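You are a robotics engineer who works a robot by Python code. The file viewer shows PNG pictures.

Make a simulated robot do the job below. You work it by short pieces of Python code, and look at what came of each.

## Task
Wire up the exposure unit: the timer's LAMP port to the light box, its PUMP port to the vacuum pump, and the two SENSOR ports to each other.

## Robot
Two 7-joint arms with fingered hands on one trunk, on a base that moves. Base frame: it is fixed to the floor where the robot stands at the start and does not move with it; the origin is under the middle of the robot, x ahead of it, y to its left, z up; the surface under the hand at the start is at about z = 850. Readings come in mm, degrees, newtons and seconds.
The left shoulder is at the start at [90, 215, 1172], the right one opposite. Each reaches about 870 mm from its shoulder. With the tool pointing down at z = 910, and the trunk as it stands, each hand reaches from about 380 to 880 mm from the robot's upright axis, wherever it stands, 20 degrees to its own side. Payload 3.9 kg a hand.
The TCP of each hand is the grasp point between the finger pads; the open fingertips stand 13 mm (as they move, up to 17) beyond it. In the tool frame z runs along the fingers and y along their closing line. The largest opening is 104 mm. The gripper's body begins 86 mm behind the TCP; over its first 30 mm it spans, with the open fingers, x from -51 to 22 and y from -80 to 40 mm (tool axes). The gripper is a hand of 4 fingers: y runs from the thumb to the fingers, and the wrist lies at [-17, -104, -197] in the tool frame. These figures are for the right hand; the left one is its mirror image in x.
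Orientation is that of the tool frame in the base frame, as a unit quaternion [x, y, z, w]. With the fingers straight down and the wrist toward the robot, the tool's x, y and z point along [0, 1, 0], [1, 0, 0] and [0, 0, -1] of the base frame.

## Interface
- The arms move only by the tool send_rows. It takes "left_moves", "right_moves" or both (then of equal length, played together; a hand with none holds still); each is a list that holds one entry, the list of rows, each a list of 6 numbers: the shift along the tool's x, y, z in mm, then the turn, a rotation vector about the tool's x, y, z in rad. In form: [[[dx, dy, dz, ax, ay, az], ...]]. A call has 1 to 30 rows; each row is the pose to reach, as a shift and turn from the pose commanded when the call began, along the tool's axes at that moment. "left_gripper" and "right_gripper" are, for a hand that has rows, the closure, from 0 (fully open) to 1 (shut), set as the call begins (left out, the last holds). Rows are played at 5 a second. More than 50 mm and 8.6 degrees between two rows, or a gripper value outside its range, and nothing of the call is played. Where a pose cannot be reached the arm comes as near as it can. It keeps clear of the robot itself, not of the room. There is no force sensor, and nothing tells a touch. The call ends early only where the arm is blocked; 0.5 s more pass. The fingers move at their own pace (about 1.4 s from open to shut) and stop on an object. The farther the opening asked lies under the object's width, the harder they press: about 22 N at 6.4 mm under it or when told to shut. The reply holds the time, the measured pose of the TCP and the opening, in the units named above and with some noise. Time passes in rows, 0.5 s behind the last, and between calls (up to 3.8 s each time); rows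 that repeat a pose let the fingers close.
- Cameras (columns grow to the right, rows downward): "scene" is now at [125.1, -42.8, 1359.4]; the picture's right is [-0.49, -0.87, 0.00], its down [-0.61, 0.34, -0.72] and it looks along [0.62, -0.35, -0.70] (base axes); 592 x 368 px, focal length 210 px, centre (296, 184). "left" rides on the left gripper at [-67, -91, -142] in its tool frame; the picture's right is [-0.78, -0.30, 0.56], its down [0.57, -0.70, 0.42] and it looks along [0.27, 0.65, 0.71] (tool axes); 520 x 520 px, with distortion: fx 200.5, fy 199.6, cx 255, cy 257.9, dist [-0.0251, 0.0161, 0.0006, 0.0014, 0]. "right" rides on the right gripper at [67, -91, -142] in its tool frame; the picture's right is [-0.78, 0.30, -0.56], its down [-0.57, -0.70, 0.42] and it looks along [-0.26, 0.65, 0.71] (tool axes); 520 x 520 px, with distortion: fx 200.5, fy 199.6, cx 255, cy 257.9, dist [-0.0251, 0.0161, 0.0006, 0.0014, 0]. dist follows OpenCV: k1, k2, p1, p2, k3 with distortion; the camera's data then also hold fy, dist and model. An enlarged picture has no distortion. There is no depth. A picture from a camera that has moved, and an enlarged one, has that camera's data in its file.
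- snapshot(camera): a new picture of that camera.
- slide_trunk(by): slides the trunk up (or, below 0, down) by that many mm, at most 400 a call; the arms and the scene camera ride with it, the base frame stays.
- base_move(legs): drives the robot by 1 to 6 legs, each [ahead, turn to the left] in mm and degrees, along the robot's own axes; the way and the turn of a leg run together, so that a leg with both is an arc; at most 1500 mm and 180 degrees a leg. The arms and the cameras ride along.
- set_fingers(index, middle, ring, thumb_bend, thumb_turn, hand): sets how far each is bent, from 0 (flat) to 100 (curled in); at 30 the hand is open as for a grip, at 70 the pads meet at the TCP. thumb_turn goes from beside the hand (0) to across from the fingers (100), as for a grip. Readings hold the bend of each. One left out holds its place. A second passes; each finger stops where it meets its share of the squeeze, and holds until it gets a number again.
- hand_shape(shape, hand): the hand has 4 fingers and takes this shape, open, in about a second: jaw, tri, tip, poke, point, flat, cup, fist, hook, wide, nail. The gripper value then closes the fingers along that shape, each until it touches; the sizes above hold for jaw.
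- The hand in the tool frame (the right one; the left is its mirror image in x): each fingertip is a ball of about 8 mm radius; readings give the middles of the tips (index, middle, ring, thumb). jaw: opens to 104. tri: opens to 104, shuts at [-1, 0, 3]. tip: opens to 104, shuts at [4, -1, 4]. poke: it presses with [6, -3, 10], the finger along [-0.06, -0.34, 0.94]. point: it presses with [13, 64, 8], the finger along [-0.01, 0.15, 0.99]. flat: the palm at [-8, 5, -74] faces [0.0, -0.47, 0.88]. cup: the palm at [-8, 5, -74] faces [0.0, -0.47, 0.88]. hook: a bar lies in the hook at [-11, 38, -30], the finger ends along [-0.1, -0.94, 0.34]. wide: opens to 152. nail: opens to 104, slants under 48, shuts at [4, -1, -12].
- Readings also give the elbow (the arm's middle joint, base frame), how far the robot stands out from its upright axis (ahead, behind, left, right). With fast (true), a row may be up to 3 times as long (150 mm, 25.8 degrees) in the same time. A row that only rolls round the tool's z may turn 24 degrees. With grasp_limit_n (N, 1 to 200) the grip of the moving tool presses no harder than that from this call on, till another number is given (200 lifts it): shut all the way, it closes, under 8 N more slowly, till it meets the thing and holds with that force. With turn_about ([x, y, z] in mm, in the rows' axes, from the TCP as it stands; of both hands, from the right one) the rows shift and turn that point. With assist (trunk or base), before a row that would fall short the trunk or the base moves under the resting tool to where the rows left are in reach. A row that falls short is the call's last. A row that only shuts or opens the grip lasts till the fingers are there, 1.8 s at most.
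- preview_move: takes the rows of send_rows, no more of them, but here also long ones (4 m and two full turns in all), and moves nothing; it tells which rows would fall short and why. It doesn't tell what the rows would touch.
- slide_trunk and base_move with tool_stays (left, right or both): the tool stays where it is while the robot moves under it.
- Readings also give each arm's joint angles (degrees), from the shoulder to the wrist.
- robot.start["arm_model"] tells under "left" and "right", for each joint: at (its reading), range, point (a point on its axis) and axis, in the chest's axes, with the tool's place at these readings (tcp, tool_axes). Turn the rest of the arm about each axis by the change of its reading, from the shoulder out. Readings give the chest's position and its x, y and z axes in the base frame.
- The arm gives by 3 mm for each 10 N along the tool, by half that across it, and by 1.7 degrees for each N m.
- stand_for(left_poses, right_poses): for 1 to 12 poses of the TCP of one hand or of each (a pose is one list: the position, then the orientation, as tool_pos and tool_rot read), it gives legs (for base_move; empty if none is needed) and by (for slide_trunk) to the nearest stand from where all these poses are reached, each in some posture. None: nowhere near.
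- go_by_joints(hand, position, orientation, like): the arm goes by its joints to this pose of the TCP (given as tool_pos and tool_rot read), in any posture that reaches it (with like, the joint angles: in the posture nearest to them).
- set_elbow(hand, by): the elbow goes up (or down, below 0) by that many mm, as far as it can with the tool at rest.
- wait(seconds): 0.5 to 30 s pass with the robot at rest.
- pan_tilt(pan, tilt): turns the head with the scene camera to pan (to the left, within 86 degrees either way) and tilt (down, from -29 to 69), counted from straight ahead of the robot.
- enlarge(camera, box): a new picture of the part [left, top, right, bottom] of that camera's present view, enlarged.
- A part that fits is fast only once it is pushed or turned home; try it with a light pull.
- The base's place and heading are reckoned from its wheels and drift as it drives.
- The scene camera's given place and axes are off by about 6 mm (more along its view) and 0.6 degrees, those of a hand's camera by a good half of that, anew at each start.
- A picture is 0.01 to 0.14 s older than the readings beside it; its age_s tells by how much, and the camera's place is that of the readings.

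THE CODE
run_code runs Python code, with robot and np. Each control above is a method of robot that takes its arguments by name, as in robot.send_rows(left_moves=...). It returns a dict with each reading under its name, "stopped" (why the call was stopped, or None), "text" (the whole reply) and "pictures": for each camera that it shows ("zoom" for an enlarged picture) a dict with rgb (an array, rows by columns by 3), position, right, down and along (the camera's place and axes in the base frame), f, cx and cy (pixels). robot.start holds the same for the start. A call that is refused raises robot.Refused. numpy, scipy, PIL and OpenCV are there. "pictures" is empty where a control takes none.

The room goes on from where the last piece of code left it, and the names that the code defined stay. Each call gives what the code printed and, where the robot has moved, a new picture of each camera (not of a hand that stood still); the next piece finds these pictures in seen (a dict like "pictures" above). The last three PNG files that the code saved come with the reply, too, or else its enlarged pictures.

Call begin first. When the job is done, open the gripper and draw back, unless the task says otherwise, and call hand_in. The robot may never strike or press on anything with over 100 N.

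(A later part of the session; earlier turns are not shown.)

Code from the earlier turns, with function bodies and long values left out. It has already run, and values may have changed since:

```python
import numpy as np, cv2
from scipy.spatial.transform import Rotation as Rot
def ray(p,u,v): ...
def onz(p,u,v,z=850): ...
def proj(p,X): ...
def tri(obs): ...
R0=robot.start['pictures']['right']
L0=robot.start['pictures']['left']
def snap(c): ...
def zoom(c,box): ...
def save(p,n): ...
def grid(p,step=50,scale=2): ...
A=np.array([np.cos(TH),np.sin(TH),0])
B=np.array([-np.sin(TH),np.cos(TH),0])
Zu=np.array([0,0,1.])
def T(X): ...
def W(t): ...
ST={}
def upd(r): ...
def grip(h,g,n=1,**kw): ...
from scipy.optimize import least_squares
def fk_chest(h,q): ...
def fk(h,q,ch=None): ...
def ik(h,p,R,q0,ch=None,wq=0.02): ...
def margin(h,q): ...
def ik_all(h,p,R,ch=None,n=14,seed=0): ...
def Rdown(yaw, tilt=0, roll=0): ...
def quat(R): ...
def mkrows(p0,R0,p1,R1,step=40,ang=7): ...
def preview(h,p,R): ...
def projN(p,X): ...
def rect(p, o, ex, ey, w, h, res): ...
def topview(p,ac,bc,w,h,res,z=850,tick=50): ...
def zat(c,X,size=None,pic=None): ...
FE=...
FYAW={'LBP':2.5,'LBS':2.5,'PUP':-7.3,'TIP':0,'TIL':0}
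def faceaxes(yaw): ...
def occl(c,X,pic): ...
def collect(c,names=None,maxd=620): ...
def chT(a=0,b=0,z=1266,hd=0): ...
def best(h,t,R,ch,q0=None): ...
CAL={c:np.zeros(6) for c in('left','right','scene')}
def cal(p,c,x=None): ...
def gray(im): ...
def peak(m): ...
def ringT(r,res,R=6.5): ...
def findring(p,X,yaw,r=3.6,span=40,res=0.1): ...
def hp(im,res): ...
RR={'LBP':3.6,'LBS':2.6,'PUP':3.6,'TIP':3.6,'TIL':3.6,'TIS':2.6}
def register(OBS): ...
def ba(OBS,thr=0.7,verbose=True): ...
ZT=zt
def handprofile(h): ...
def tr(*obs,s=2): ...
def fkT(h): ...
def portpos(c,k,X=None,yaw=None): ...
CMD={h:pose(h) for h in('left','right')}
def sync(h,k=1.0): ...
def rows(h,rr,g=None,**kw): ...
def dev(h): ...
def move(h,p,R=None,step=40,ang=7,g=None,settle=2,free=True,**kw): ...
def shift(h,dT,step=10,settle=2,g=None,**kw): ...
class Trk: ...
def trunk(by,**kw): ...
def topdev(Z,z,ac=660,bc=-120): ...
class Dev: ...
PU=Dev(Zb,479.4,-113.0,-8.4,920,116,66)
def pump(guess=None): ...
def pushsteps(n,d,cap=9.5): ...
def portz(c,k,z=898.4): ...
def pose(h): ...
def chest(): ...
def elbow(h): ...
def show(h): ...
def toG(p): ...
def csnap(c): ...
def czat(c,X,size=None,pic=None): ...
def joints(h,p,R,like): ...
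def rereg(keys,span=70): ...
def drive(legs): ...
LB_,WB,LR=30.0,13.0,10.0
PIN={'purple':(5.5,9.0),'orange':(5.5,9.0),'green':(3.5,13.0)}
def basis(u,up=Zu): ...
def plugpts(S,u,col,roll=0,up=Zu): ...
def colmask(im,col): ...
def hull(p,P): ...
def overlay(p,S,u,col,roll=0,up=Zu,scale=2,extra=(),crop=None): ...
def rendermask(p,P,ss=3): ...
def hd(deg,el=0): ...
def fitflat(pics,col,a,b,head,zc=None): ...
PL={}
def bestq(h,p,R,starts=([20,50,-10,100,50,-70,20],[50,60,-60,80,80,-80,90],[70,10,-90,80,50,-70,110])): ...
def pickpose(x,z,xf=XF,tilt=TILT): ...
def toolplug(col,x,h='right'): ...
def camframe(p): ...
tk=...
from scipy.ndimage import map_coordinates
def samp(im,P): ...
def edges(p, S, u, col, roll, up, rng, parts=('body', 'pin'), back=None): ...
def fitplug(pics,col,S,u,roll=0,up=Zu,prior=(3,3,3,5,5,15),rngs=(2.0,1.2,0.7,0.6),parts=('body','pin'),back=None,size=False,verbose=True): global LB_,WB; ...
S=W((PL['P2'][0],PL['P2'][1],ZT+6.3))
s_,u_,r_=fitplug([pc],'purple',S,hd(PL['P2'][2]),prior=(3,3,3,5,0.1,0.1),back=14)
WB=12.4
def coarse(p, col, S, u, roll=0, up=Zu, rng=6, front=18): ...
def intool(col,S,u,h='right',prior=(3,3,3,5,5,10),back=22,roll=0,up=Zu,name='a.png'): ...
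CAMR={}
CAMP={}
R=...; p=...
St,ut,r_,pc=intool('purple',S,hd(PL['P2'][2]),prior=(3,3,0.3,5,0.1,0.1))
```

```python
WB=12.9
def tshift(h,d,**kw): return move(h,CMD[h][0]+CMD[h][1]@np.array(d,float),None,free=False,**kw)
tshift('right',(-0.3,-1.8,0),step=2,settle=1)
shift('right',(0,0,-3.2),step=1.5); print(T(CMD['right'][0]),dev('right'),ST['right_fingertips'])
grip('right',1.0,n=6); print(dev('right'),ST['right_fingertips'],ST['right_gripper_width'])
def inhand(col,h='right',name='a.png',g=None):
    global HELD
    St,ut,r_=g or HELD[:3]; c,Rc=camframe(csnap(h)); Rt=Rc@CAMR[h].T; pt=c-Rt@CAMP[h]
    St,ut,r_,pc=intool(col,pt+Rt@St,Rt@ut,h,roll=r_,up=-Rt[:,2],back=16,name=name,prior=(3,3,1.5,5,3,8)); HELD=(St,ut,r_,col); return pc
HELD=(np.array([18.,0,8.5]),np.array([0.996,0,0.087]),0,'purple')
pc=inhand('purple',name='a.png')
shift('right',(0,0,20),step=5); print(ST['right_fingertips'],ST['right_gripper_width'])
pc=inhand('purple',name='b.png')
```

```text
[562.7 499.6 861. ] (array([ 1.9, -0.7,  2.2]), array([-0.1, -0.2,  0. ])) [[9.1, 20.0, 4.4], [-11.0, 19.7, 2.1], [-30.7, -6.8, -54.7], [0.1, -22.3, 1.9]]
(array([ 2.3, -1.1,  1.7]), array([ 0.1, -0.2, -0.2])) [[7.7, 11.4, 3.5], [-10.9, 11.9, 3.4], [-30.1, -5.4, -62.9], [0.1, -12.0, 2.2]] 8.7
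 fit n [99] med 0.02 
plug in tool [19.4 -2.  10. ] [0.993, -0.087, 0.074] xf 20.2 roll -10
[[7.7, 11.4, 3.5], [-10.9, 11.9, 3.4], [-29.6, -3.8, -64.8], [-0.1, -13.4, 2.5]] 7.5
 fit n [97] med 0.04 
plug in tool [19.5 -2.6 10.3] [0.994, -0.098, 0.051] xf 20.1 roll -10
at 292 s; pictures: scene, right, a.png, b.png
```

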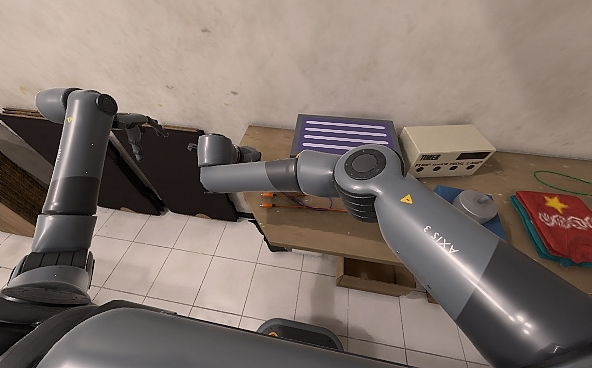

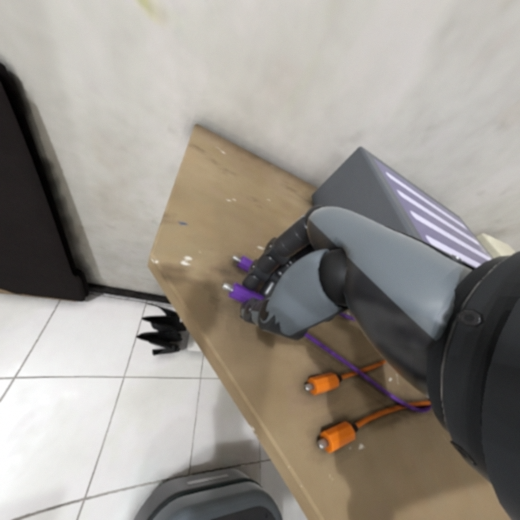

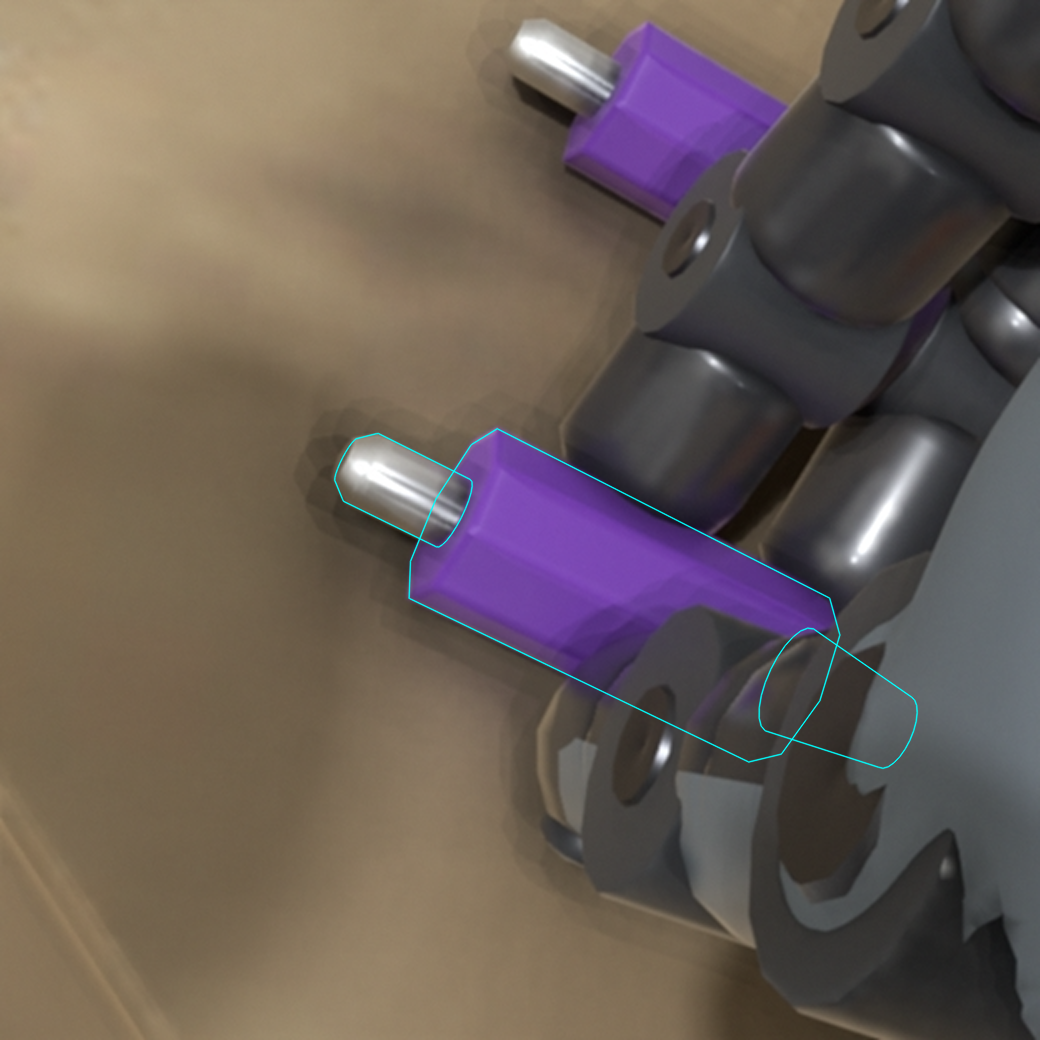

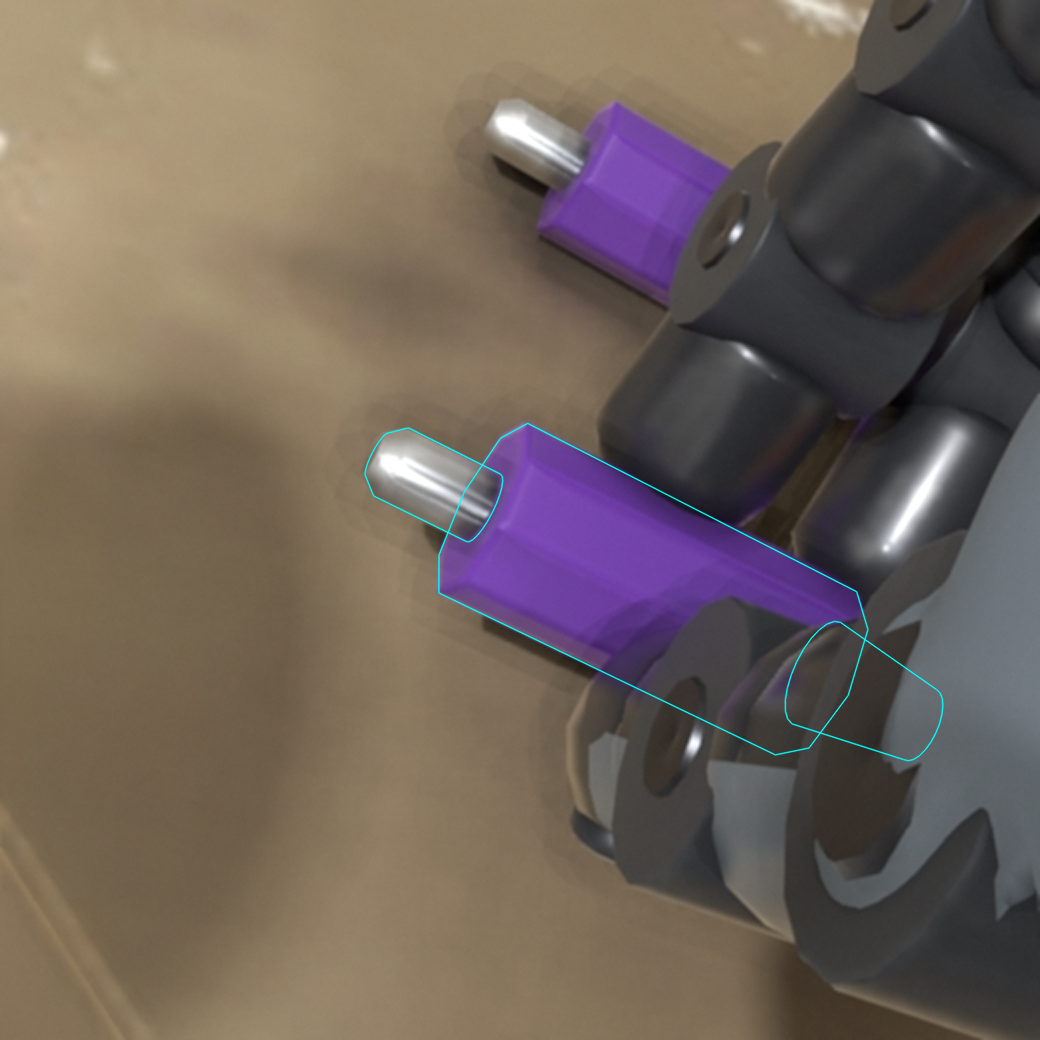

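```python
move('right',W((530,450,920)),Rdown(-25,5),step=20)
move('right',W((440,300,930)),Rdown(-35,5,10),step=20); show('right')
move('right',W((430,130,940)),Rdown(-50,5,25),step=20); show('right')
def table(ac=520,bc=230,w=760,h=400,name='a.png',size=None):
    Z=czat('scene',W((ac,bc,850)),size or 260); save(topview(Z,ac,bc,w,h,w/1150,851),name)
table(); pc=inhand('purple',name='b.png')
```

```text
right T [440.5 300.6 929.7] x [0.569, 0.817, 0.086] z [-0.093, 0.168, -0.981] w 7.1 q [84.0, 35.3, -88.5, 124.0, 59.9, -94.9, 143.4] elb [ 369.8  -35.2 1204.6]
right T [430.6 130.5 939.2] x [0.764, 0.64, 0.085] z [-0.214, 0.374, -0.902] w 7.0 q [70.5, 74.6, -79.9, 140.9, 68.4, -81.4, 134.4] elb [ 257.  -201.6 1227.7]
 fit n [84] med 0.06 
plug in tool [20.3 -2.7 10.5] [0.995, -0.087, 0.044] xf 20.9 roll -10
at 299 s; pictures: scene, right, a.png, b.png
```

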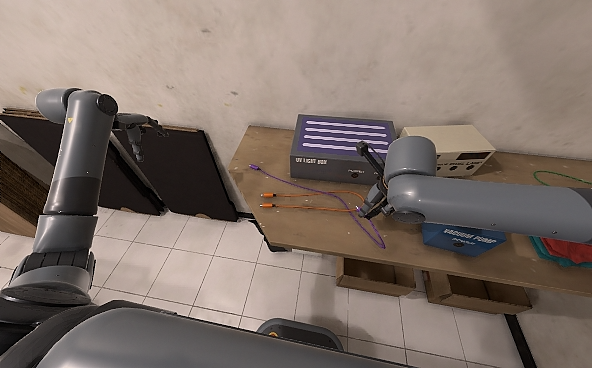

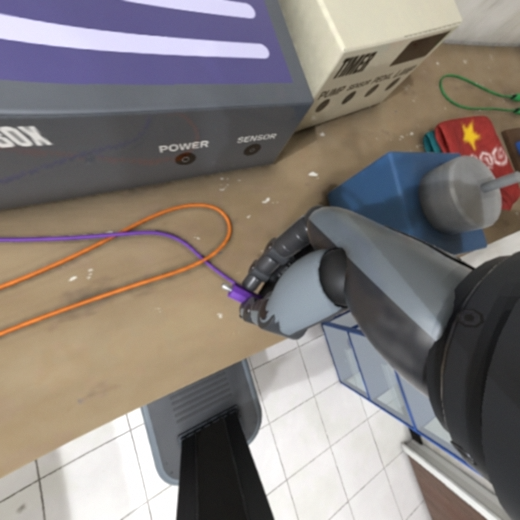

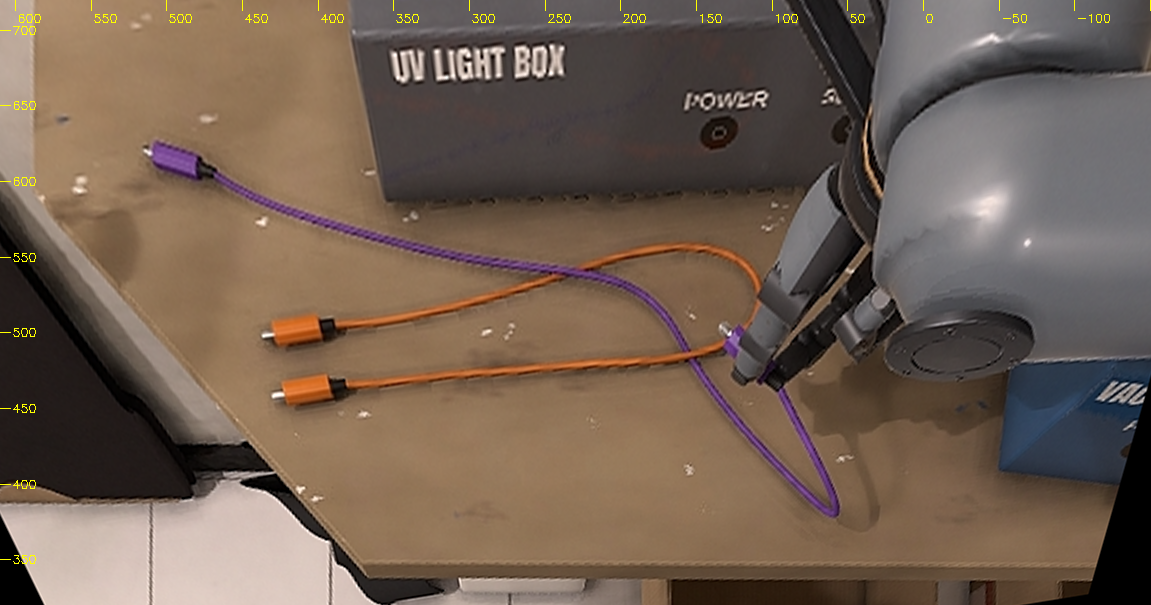

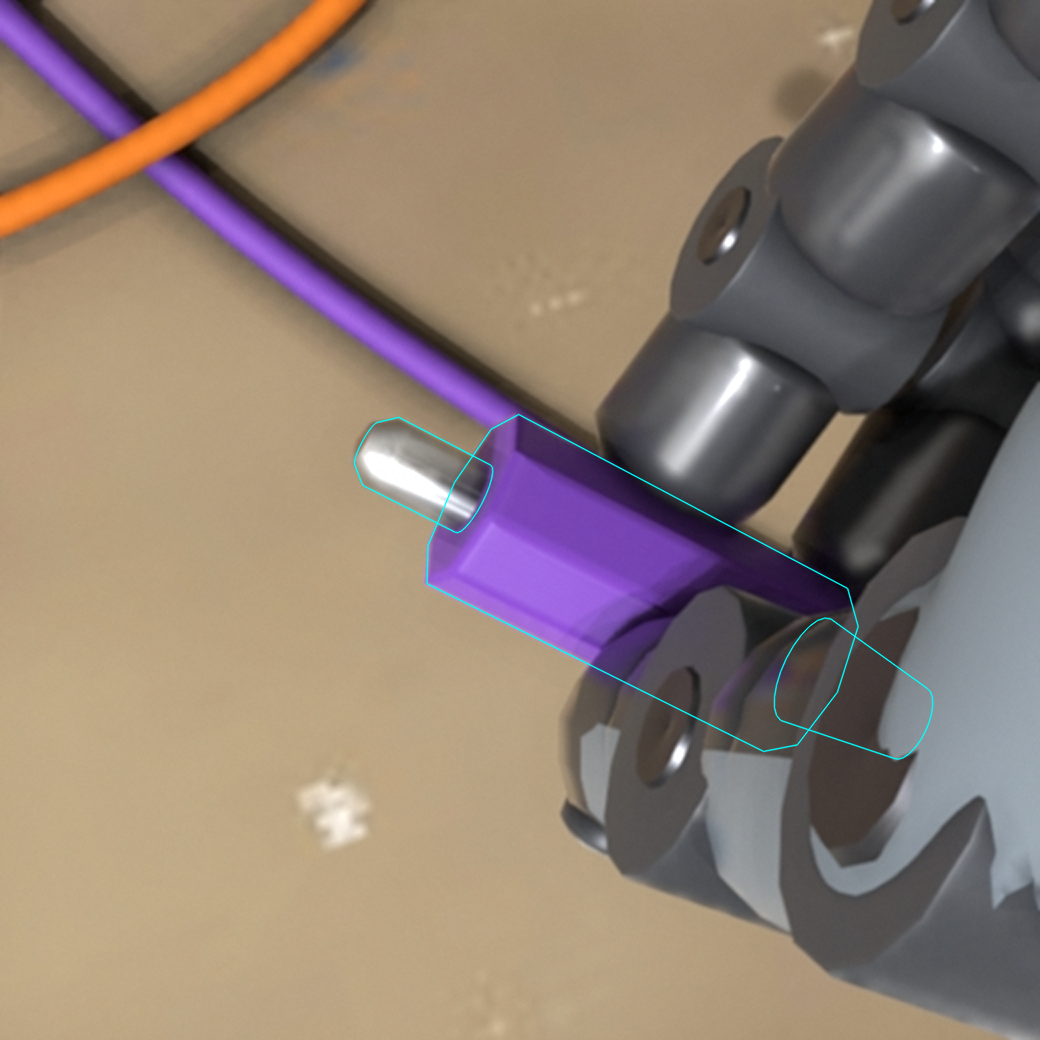

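```python
def boxes():
    c=PU.x[:2]+64*np.array([np.cos(np.radians(PU.x[2])),np.sin(np.radians(PU.x[2]))])
    return [((695,192),2.2,(110,170),962),((731,-133),12.7,(64,120),974),(tuple(c),PU.x[2],(65,65),963),(tuple(c),0,(40,40),1000),(tuple(c),0,(8,8),1021),((525,-445),0,(130,115),880),((590,-150),0,(245,740),850),((1030,0),0,(200,3000),3000)]
def boxdist(t,bx):
    c,yw,hs,top=bx; d=np.array(t[:2])-c; cs,sn=np.cos(np.radians(yw)),np.sin(np.radians(yw)); l=np.abs([cs*d[0]+sn*d[1],-sn*d[0]+cs*d[1]])-hs
    v=np.r_[l,t[2]-top]; return np.linalg.norm(np.maximum(v,0))+min(v.max(),0)
def spheres(h,p,R,elb=None,sh=None):
    sx=1 if h=='right' else -1
    L=[((-8,5,-35),45),((-12,-10,-75),52),((-15,-45,-120),45),((-17,-75,-160),45),((-17,-104,-197),62),((67,-98,-150),32),((35,-85,-155),25)]
    out=[(p+R@np.array([sx*c[0],c[1],c[2]]),r) for c,r in L]
    if elb is not None:
        w=out[4][0]; out+=[(w+(elb-w)*t,55 if t<0.9 else 70) for t in(0.2,0.4,0.6,0.8,1)]
    return out
def clear(sp,other=()):
    bx=boxes(); d=min(boxdist(T(c),b)-r for c,r in sp for b in bx)
    e=min([np.linalg.norm(c-c2)-r-r2 for c,r in sp for c2,r2 in other] or [999]); return d,e
def planview(h,C,X,other,n=3000,seed=0,qnear=None):
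    rs=np.random.RandomState(seed); Rs=Rot.random(n*10,random_state=rs).as_matrix(); d=(X-C)/np.linalg.norm(X-C); cand=[]
    for R in Rs:
        dc=(R@CAMR[h]).T@d
        if dc[2]<0.72: continue
        u=255+200*dc[0]/dc[2]; v=258+200*dc[1]/dc[2]
        if h=='right': u=510-u
        if not(70<u<450 and 70<v<450) or not(u>325 or v<165): continue
        p=C-R@CAMP[h]; sp=spheres(h,p,R); c,e=clear(sp,other)
        if c<18 or e<30: continue
        sh=fk(h,ST[h+'_joint angles'])[2][1]; w=sp[4][0]; f=(w-sh)/np.linalg.norm(w-sh)
        if np.linalg.norm(w-sh)>615: continue
        cand.append((Rot.from_matrix(CMD[h][1].T@R).magnitude()-0.5*(R@np.array([0,0.6,0.8]))@f,p,R))
    cand.sort(key=lambda c:c[0]); out=[]
    for s,p,R in cand[:25]:
        q,e=ik(h,p,R,ST[h+'_joint angles'] if qnear is None else qnear)
        if e>1: continue
        c,e2=clear(spheres(h,p,R,fk(h,q)[2][3]),other)
        if c>18 and e2>25: out.append((min(margin(h,q),25)-s*10,p,R,q,c,e2))
    out.sort(key=lambda o:-o[0]); print(len(cand),'candidates')
    for o in out[:3]: print(' ',T(o[1]),'z',np.round(T(o[2][:,2]),2).tolist(),'y',np.round(T(o[2][:,1]),2).tolist(),o[3].round(),'clear %.0f %.0f'%o[4:],'elb',T(fk(h,o[3])[2][3]).round())
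    return out
def viewpos(k,dist,az,el):
    n,ex=faceaxes(FYAW[k]); az,el=np.radians([az,el]); return W(FE[k])+dist*(np.cos(el)*(-ex*np.cos(az)-n*np.sin(az))+np.sin(el)*Zu)
def inspose(k,gap,roll,held=None):
    # tool pose that puts the held plug's tip at gap mm before the socket, on its axis
    St,ut,r_,col=held or HELD; n,ex=faceaxes(FYAW[k]); R=Rdown(FYAW[k]-90,5,roll) 
    R=Rot.from_rotvec(np.cross(R@ut,n)/max(1e-9,np.linalg.norm(np.cross(R@ut,n)))*np.arccos(np.clip((R@ut)@n,-1,1))).as_matrix()@R
    return W(FE[k])-n*(gap+PIN[col][1])-R@St,R
p,R=inspose('TIP',3,35); e,m,q=bestq('right',p,R); print(T(p),m,q); other=spheres('right',p,R,fk('right',q)[2][3]); print([round(min(boxdist(T(c),b)-r for b in boxes())) for c,r in other])
C1=viewpos('TIP',230,36,14); print(T(C1))
V1=planview('left',C1,W(FE['TIP']),other)
```

```text
[618.4 -77.2 905.7] 33.12859168239574 [ 60.9  67.2 -66.2  84.9  84.9 -81.9 112.4]
[-1, -4, 30, 73, 99, 78, 82, 82, 75, 97, 138, 171]
[481.4  83.3 954. ]
52 candidates
  [ 646.3   54.7 1011. ] z [0.94, -0.08, -0.32] y [0.17, -0.71, 0.68] [ 46.  10. -63.  72. -68. -37.  70.] clear 23 80 elb [ 300.  466. 1008.]
  [ 650.3   79.4 1006.1] z [0.93, 0.22, -0.3] y [0.35, -0.81, 0.47] [ 45.   4. -62.  72. -54. -50.  38.] clear 19 92 elb [ 291.  440. 1001.]
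  [ 644.5   61.5 1018.9] z [0.97, 0.05, -0.25] y [0.19, -0.79, 0.58] [ 46.   8. -63.  73. -63. -42.  54.] clear 29 81 elb [ 298.  457. 1007.]
at 299 s; pictures: none, as the robot has not moved
```

```python
def checkpath(h,p1,R1,other=(),n=12):
    p0,R0_=CMD[h]; rv=Rot.from_matrix(R0_.T@R1).as_rotvec(); q=np.array(ST[h+'_joint angles']); worst=[999,999,999,0]
    for t in np.linspace(0,1,n+1)[1:]:
        p=p0+(p1-p0)*t; R=R0_@Rot.from_rotvec(rv*t).as_matrix(); q,e=ik(h,p,R,q); c,e2=clear(spheres(h,p,R,fk(h,q)[2][3]),other)
        worst=[min(worst[0],c),min(worst[1],e2),min(worst[2],margin(h,q)),max(worst[3],e)]
    return np.round(worst)
def cur(h): return spheres(h,*CMD[h],elbow(h))
p,R=inspose('TIP',30,35)
move('right',W((490,40,1010)),Rdown(-65,5,35),step=25,settle=0)
move('right',p+Zu*100,R,step=25,settle=0)
move('right',p,R,step=15); show('right')
upd(robot.hand_shape(shape='fist',hand='left'))
_,pv,Rv,qv,_,_=V1[2]
mid=W((600,420,1090))
print(checkpath('left',mid,Rv,cur('right')))
table(name='a.png',ac=520,bc=150); pc=inhand('purple',name='b.png')
```

```text
right T [592.1 -83.6 904.7] x [0.992, 0.125, -0.013] z [-0.082, 0.566, -0.82] w 7.5 q [66.9, 74.5, -77.3, 92.9, 90.2, -75.8, 114.6] elb [ 251.9 -203.  1216.6]
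[114. 424.  11.   0.]
 fit n [91] med 0.03 
plug in tool [20.  -3.2 11.8] [0.989, -0.116, 0.089] xf 21.2 roll -10
at 306 s; pictures: scene, right, left, a.png, b.png
```

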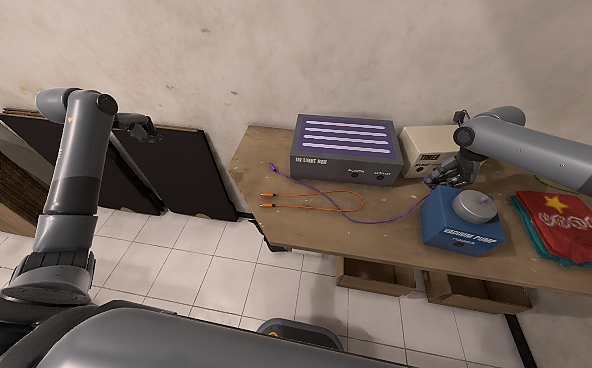

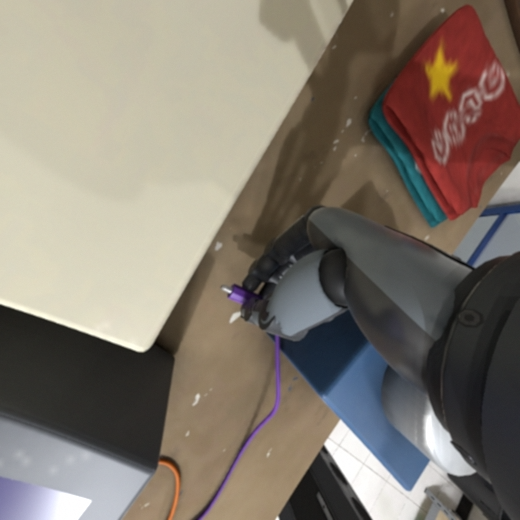

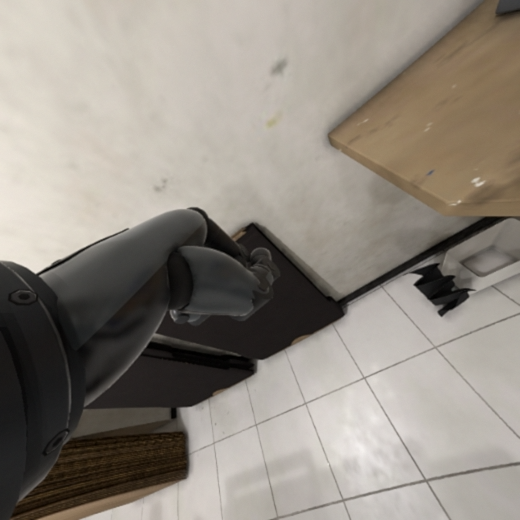

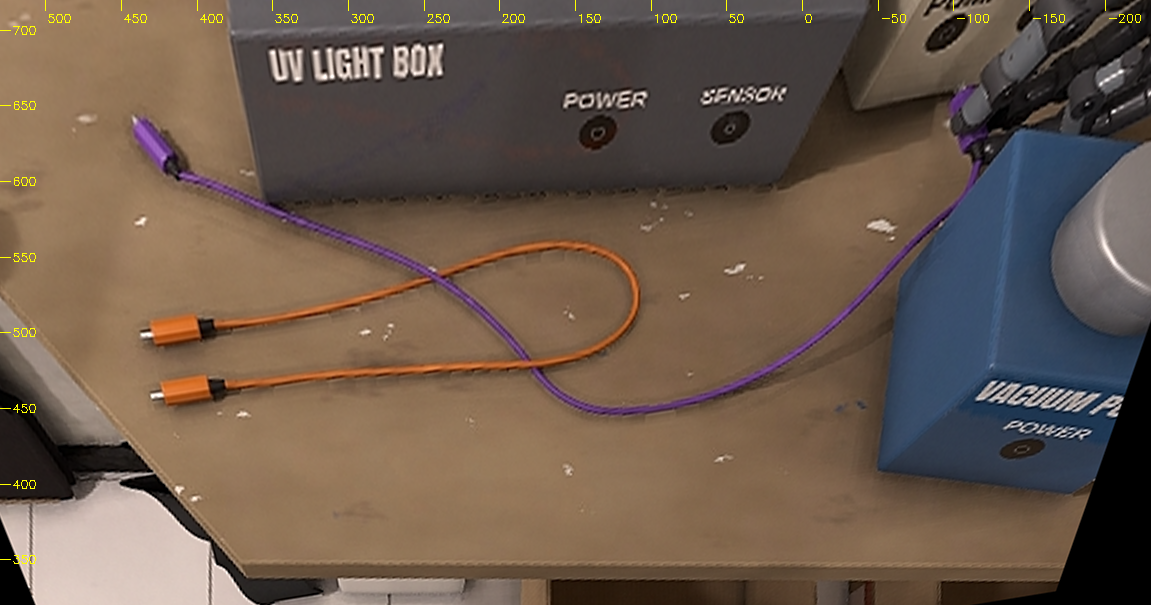

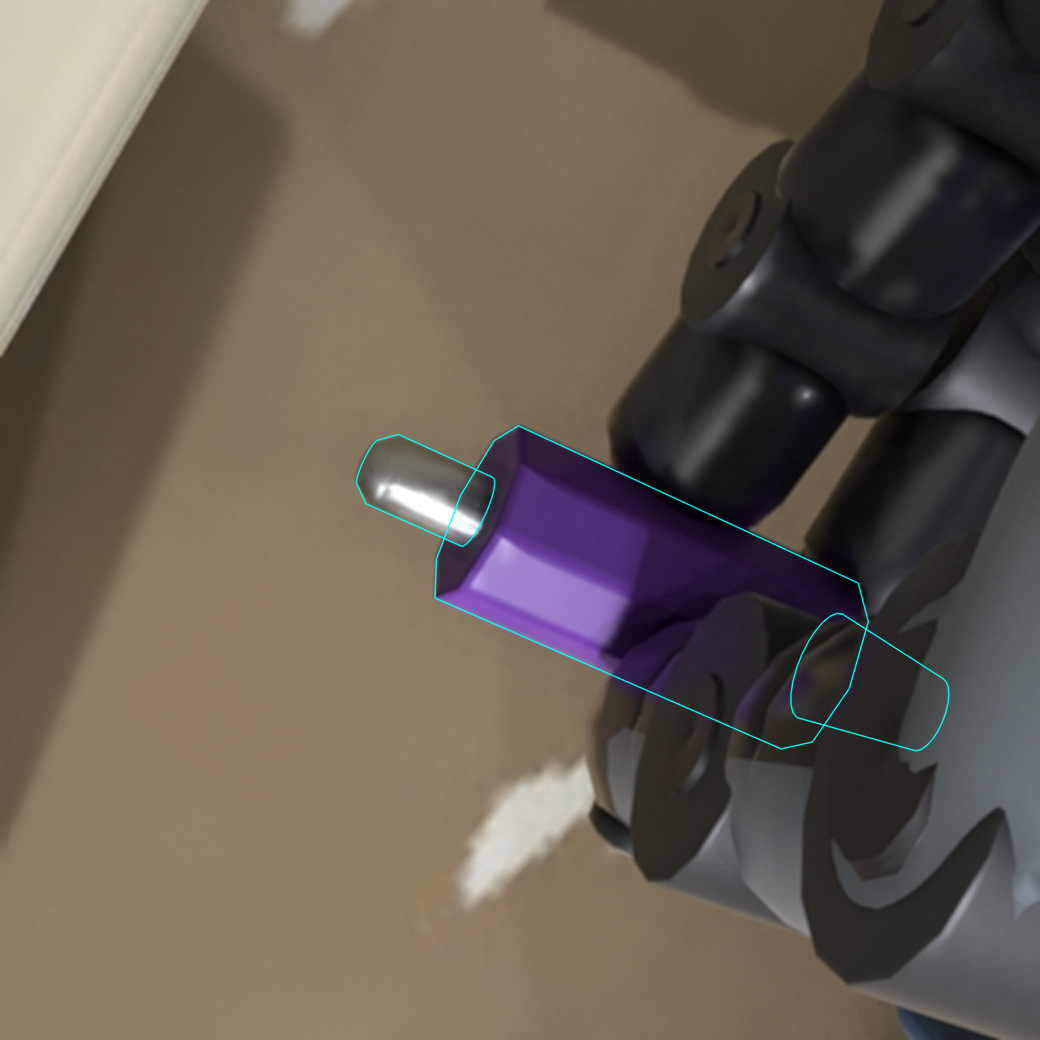

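```python
move('left',mid,Rv,settle=0); print(checkpath('left',pv,Rv,cur('right')))
move('left',pv+Zu*50,Rv,settle=0); move('left',pv,Rv,step=20); show('left')
p,R=inspose('TIP',5,35); move('right',p,R,step=6,settle=3); show('right')
def heldworld(h='right'):
    p,R=CMD[h]; St,ut,r_,col=HELD; return p+R@St,R@ut,r_,-R[:,2],col
S,u,r_,up,col=heldworld()
Va=czat('left',W(FE['TIP'])-u*10); Vb=czat('scene',W(FE['TIP'])-u*10)
save(overlay(Va,S,u,col,r_,up,extra=[W(FE['TIP'])]),'a.png'); save(overlay(Vb,S,u,col,r_,up,extra=[W(FE['TIP'])],crop=45),'b.png')
```

```text
[29. 79.  0.  0.]
left T [ 645.1   63.  1020.1] x [0.168, 0.613, 0.772] z [0.967, 0.051, -0.251] w 0.2 q [49.4, 10.4, -67.7, 73.8, -59.5, -45.2, 56.7] elb [ 309.4  465.9 1017.3]
right T [614.  -77.5 906.3] x [0.997, 0.074, 0.006] z [-0.037, 0.566, -0.823] w 7.7 q [67.6, 70.8, -77.0, 88.4, 89.2, -76.0, 117.0] elb [ 269.5 -193.7 1212. ]
at 317 s; pictures: scene, right, left, a.png, b.png
```

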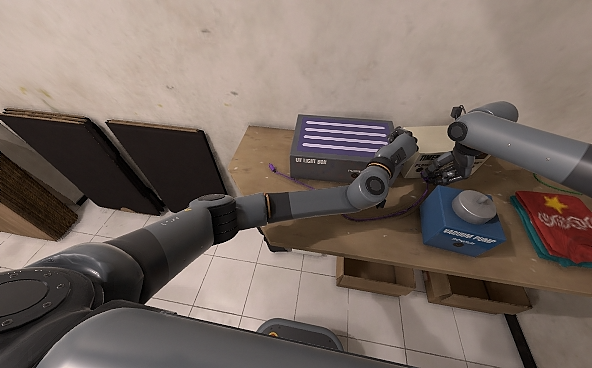

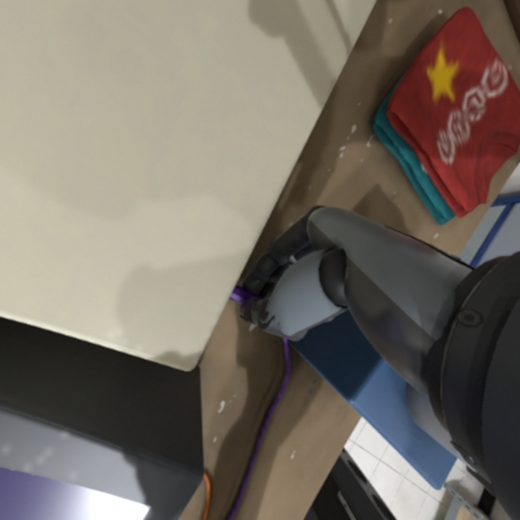

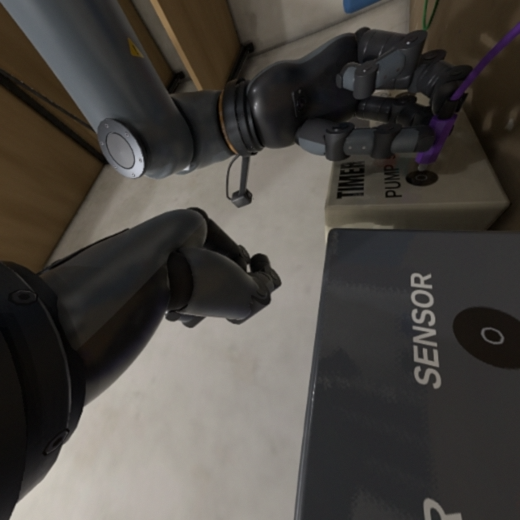

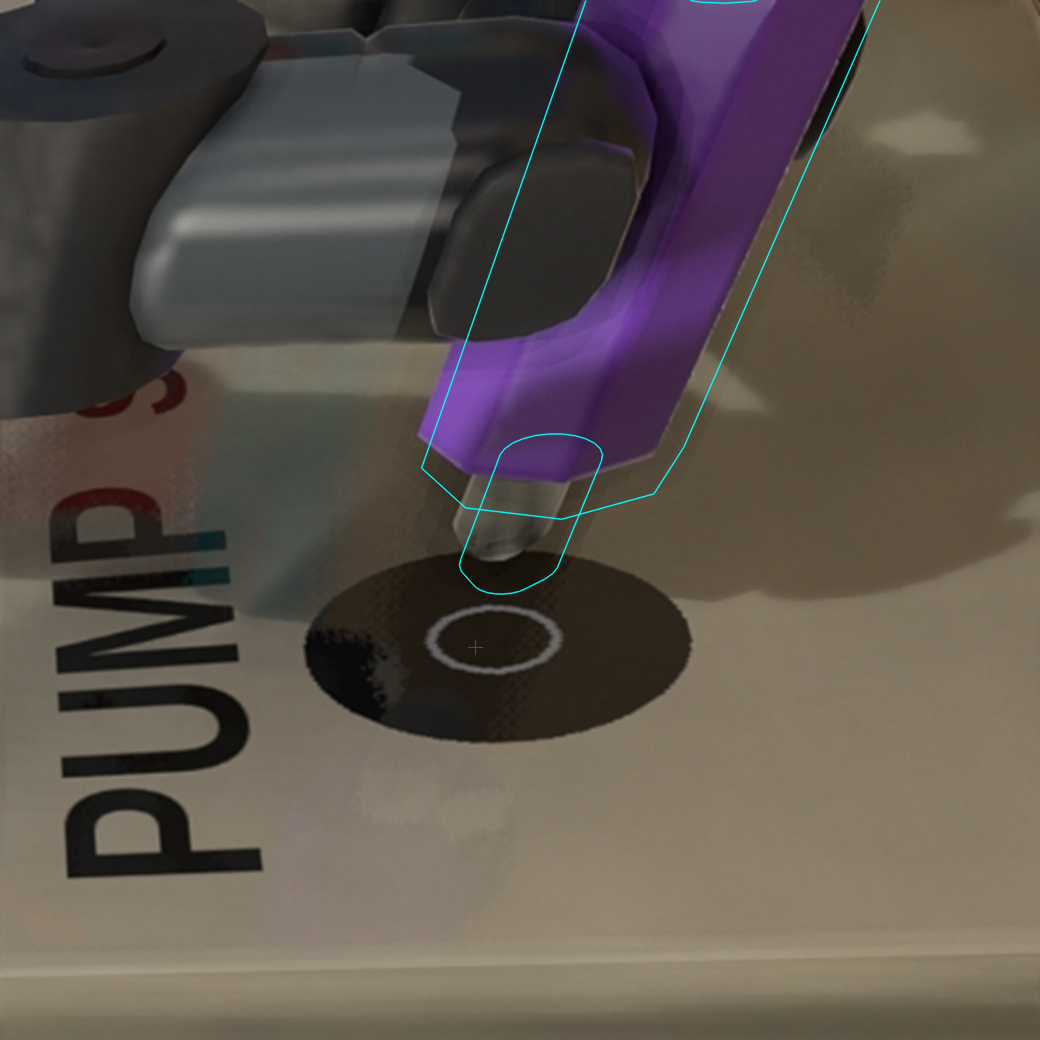

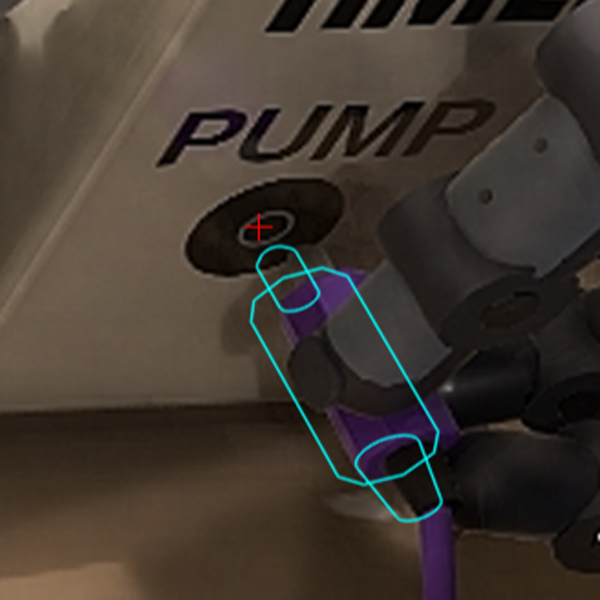

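```python
def anchor(p,k,span=24):
    X=W(FE[k]); v,Y,_=findring(p,X,FYAW[k],RR[k],span=span); q=dict(p); q['position']=p['position']-(Y-X); return q,v
def relfit(k,pics,S,u,r_,up,col,own=None,rng=5,front=12,name='a.png'):
    Ss=[coarse(p,col,S,u,r_,up,rng=rng,front=front) for p in pics]
    if len(pics)>1:
        M=np.eye(3)*0.01; b=S*0.01
        for p,s in zip(pics,Ss):
            d=(s-p['position']); d/=np.linalg.norm(d); m=np.eye(3)-np.outer(d,d); M+=m; b+=m@s
        S1=np.linalg.solve(M,b)
    else: S1=Ss[0]
    s_,u_,r2=fitplug(pics,col,S1,u,r_,up,prior=(3,3,3,2.5,2.5,8),rngs=(1.6,1.2,0.7,0.6))
    n,ex=faceaxes(FYAW[k]); tip=s_+u_*PIN[col][1]; d=tip-W(FE[k])
    print('tip: gap %.2f right %.2f up %.2f | axis right %.1f up %.1f deg'%(-d@n,d@ex,d[2],np.degrees(u_@ex),np.degrees(u_[2])))
    if name: save(np.hstack([overlay(p,s_,u_,col,r2,up,extra=[W(FE[k])],crop=30) for p in pics]),name)
    return s_,u_,r2,d
(Qa,va),(Qb,vb)=anchor(Va,'TIP'),anchor(Vb,'TIP'); print(va,vb,T(Qa['position']-Va['position']),T(Qb['position']-Vb['position']))
s_,u_,r2,d=relfit('TIP',[Qa,Qb],S,u,r_,up,col)
pc=inhand('purple',name='b.png')
```

```text
0.8615336418151855 0.8813914060592651 [-0.2  0.7  1.1] [-0.3  1.3  0.5]
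 fit n [126, 98] med 0.06 
tip: gap 6.22 right 2.24 up 1.53 | axis right 1.3 up 1.1 deg
 fit n [51] med 0.04 
plug in tool [18.5 -3.5 11.2] [0.966, 0.002, 0.257] xf 20.7 roll -18
at 317 s; pictures: a.png, b.png
```

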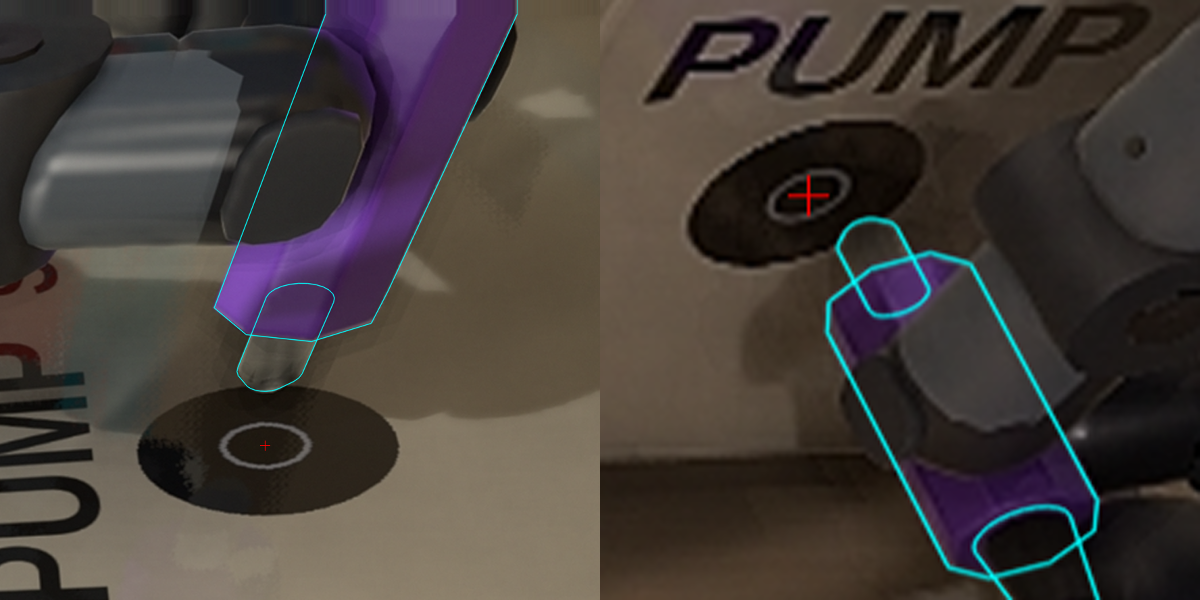

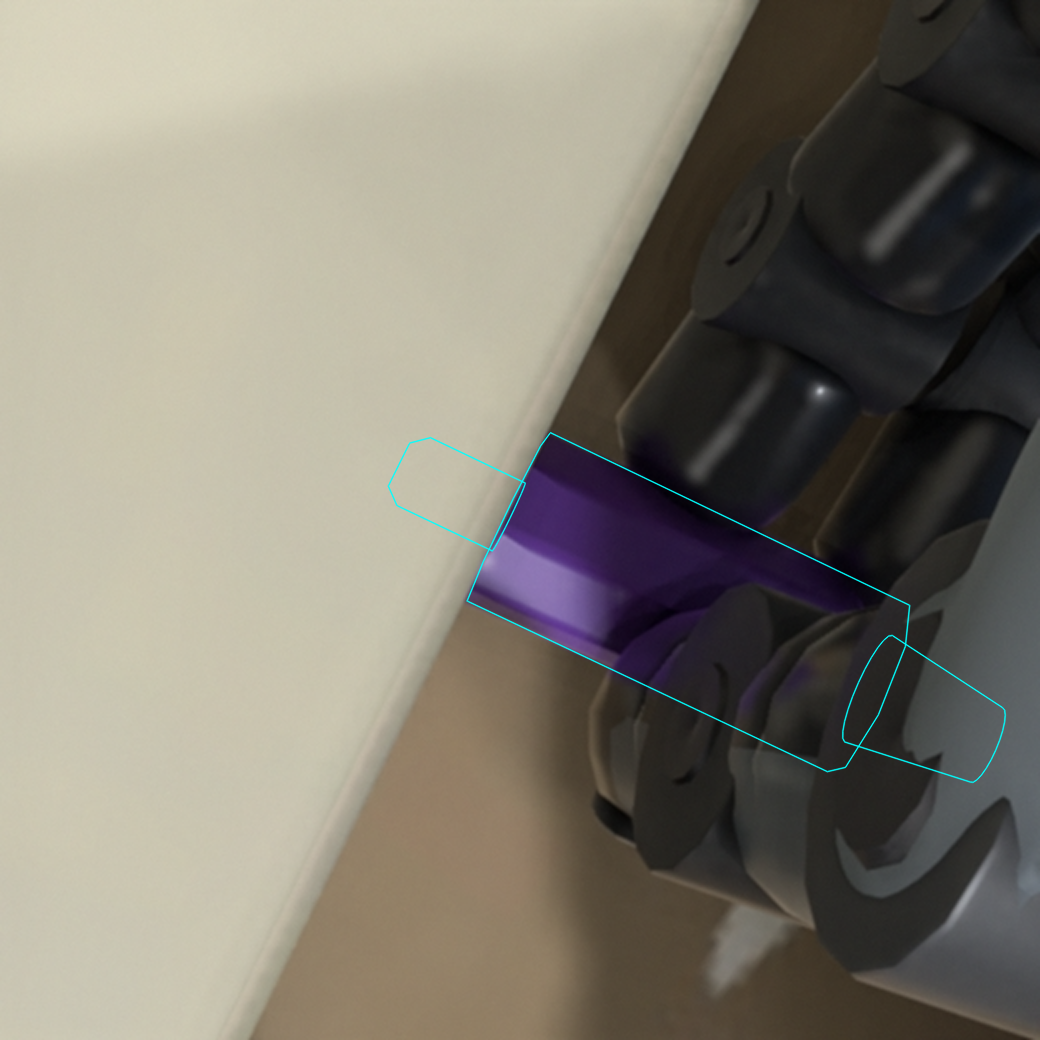

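```python
def setheld(s_,u_,r2,col,h='right'):
    global HELD
    p,R=CMD[h]; HELD=(R.T@(s_-p),R.T@u_,r2,col)
def goto(k,gap,dx=0,dz=0,rot=True,step=2,settle=3,h='right'):
    S,u,r_,up,col=heldworld(h); n,ex=faceaxes(FYAW[k]); p,R=CMD[h]; St=HELD[0]+HELD[1]*PIN[col][1]
    if rot: R=Rot.from_rotvec(np.cross(u,n)).as_matrix()@R
    return move(h,W(FE[k])-n*gap+ex*dx+Zu*dz-R@St,R,step=step,ang=1.5,settle=settle,free=False)
def look(k,cams=('left','scene'),rng=3,name='a.png',upd_=True):
    global VIEWS
    S,u,r_,up,col=heldworld(); Q=[]
    for c in cams:
        q,v=anchor(czat(c,W(FE[k])-u*12),k,span=20); Q.append(q); print(c,'ring %.2f'%v,end=' ')
    VIEWS=Q; s_,u_,r2,d=relfit(k,Q,S,u,r_,up,col,rng=rng,name=name)
    if upd_: setheld(s_,u_,r2,col)
setheld(s_,u_,r2,'purple'); print(HELD)
goto('TIP',2.5); look('TIP'); print(HELD,ST['right_fingertips'])
```

```text
(array([19.7, -2.1,  9.4]), array([ 1. , -0.1,  0.1]), np.float64(-13.579349790238165), 'purple')
left ring 0.38 scene ring 0.66  fit n [156, 86] med 0.06 
tip: gap 0.78 right -0.18 up 0.02 | axis right 0.2 up -0.2 deg
(array([21.4, -2.4,  9.5]), array([ 1. , -0.1,  0.1]), np.float64(-13.072613003265852), 'purple') [[7.6, 10.1, 3.3], [-11.0, 9.8, 3.3], [-29.6, -3.8, -64.8], [-0.1, -12.3, 2.9]]
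at 319 s; pictures: scene, right, a.png
```

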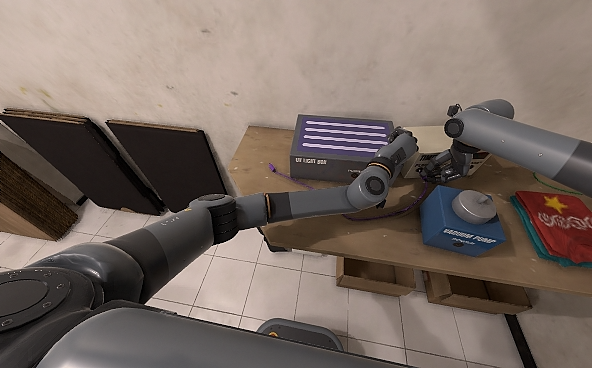

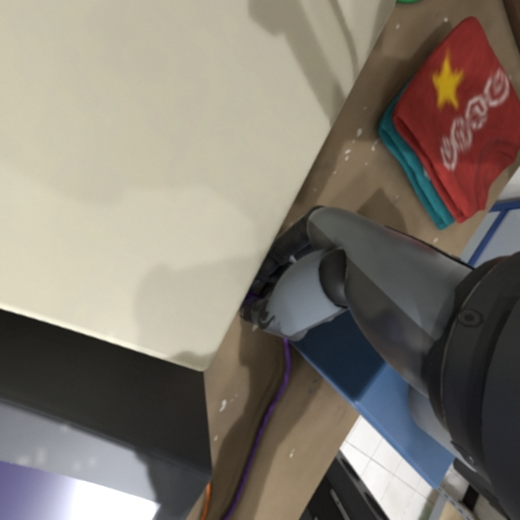

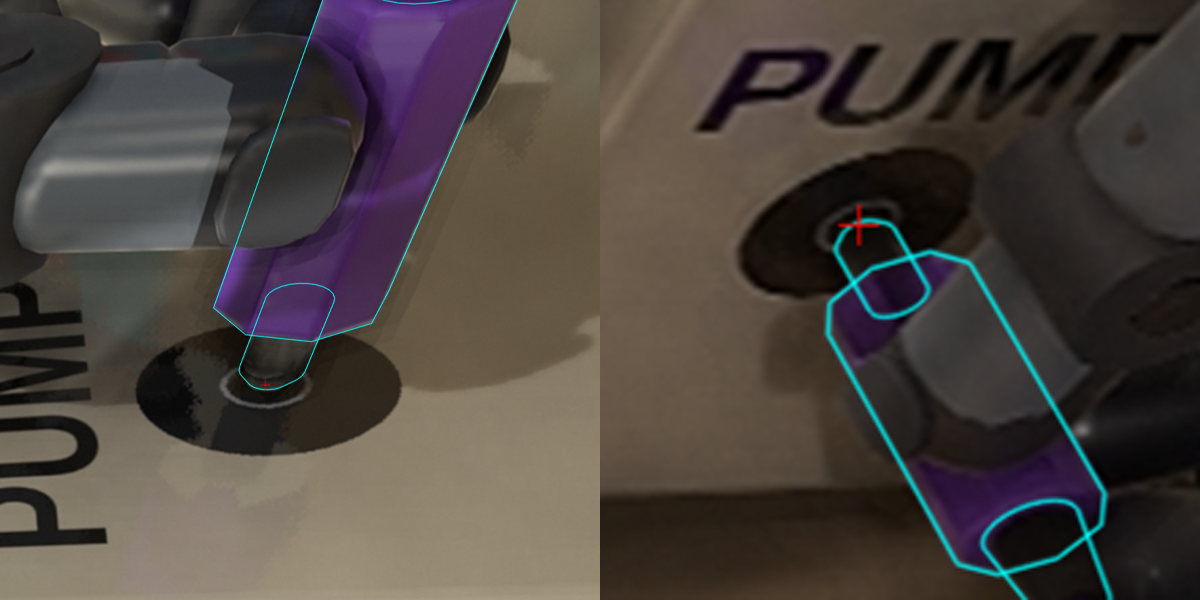

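```python
FIX={c:{k:VIEWS[i][k] for k in('position','right','down','along')} for i,c in enumerate(('left','scene'))}
def discfit(p,k,X=None,R=11.0,rng=1.6):
    # centre of the black disc from its rim, blind to the hidden part
    n,ex=faceaxes(FYAW[k]); X=(W(FE[k]) if X is None else X)+n*0.3; g=cv2.GaussianBlur(np.log(gray(rect(p,X,ex,-Zu,32,32,0.1))+10),(0,0),1.5); c=np.zeros(2); c0=g.shape[0]//2
    an=np.linspace(0,2*np.pi,120,endpoint=False); D=np.c_[np.cos(an),np.sin(an)]
    for rg in(rng,0.8):
        s=np.linspace(-rg,rg,33); P=c+D[:,None,:]*(R+s)[None,:,None]; v=map_coordinates(g,[c0+P[...,1]*10,c0+P[...,0]*10],order=1); gr=np.gradient(v,axis=1)
        b=gr.argmax(1); ok=(v[:,-3:].mean(1)-v[:,:3].mean(1)>0.2)&(b>1)&(b<31); w=np.maximum(gr-0.5*gr.max(1,keepdims=True),0)*(abs(s[None]-s[b][:,None])<0.6); so=(w*s).sum(1)/(w.sum(1)+1e-9)
        f=lambda x:np.r_[(D[ok]@x[:2]+x[2]-so[ok])/0.1,x[2]/0.05,x[:2]/3]
        r=least_squares(f,np.zeros(3),loss='cauchy'); c=c+r.x[:2]
    return c[0]*ex-c[1]*Zu,int((abs(r.fun[:-3])<2).sum())
def look(k,cams=('left','scene'),rng=3,name='a.png',upd_=True,mode='ring'):
    global VIEWS
    S,u,r_,up,col=heldworld(); Q=[]
    for c in cams:
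        p=czat(c,W(FE[k])-u*12)
        if mode=='ring':
            q,v=anchor(p,k,span=20); print(c,'ring %.2f'%v,end=' '); FIX[c]={kk:q[kk] for kk in('position','right','down','along')}
        else:
            q=dict(p); q.update(FIX[c]); d,m=discfit(q,k); print(c,'disc',m,np.round(T(d),2).tolist(),end=' ')
            if m>25: q['position']=q['position']-d
        Q.append(q)
    VIEWS=Q; s_,u_,r2,d=relfit(k,Q,S,u,r_,up,col,rng=rng,name=name)
    if upd_: setheld(s_,u_,r2,col)
    return d
for q in (Qa,Qb)+tuple(VIEWS): d,m=discfit(q,'TIP'); print(np.round(T(d),2),m)
nT=T(faceaxes(FYAW['TIP'])[0])
for i in range(2):
    shift('right',nT*2.5,step=1,settle=2); print('dev',dev('right')); look('TIP',mode='disc',upd_=False,name='ab'[i]+'.png')
```

```text
[-0.   0.1 -0. ] 114
[ 0. -0. -0.] 90
[-0.  0. -0.] 104
[-0.   0.   0.1] 84
dev (array([ 0.2, -0.3,  0.6]), array([-0.2,  0.2,  0. ]))
left disc 101 [-0.13, 0.58, -0.02] scene disc 86 [-0.08, 0.37, 0.32]  fit n [134, 100] med 0.05 
tip: gap -0.78 right -0.83 up 0.26 | axis right -3.0 up 0.5 deg
dev (array([-1.1, -0.7,  0.2]), array([-0.2,  0.2,  0. ]))
left disc 96 [-0.24, 1.07, -0.07] scene disc 89 [-0.16, 0.72, 0.45]  fit n [160, 105] med 0.06 
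tip: gap -1.98 right 0.54 up -0.26 | axis right -0.6 up 0.7 deg
at 321 s; pictures: scene, right, a.png, b.png
```

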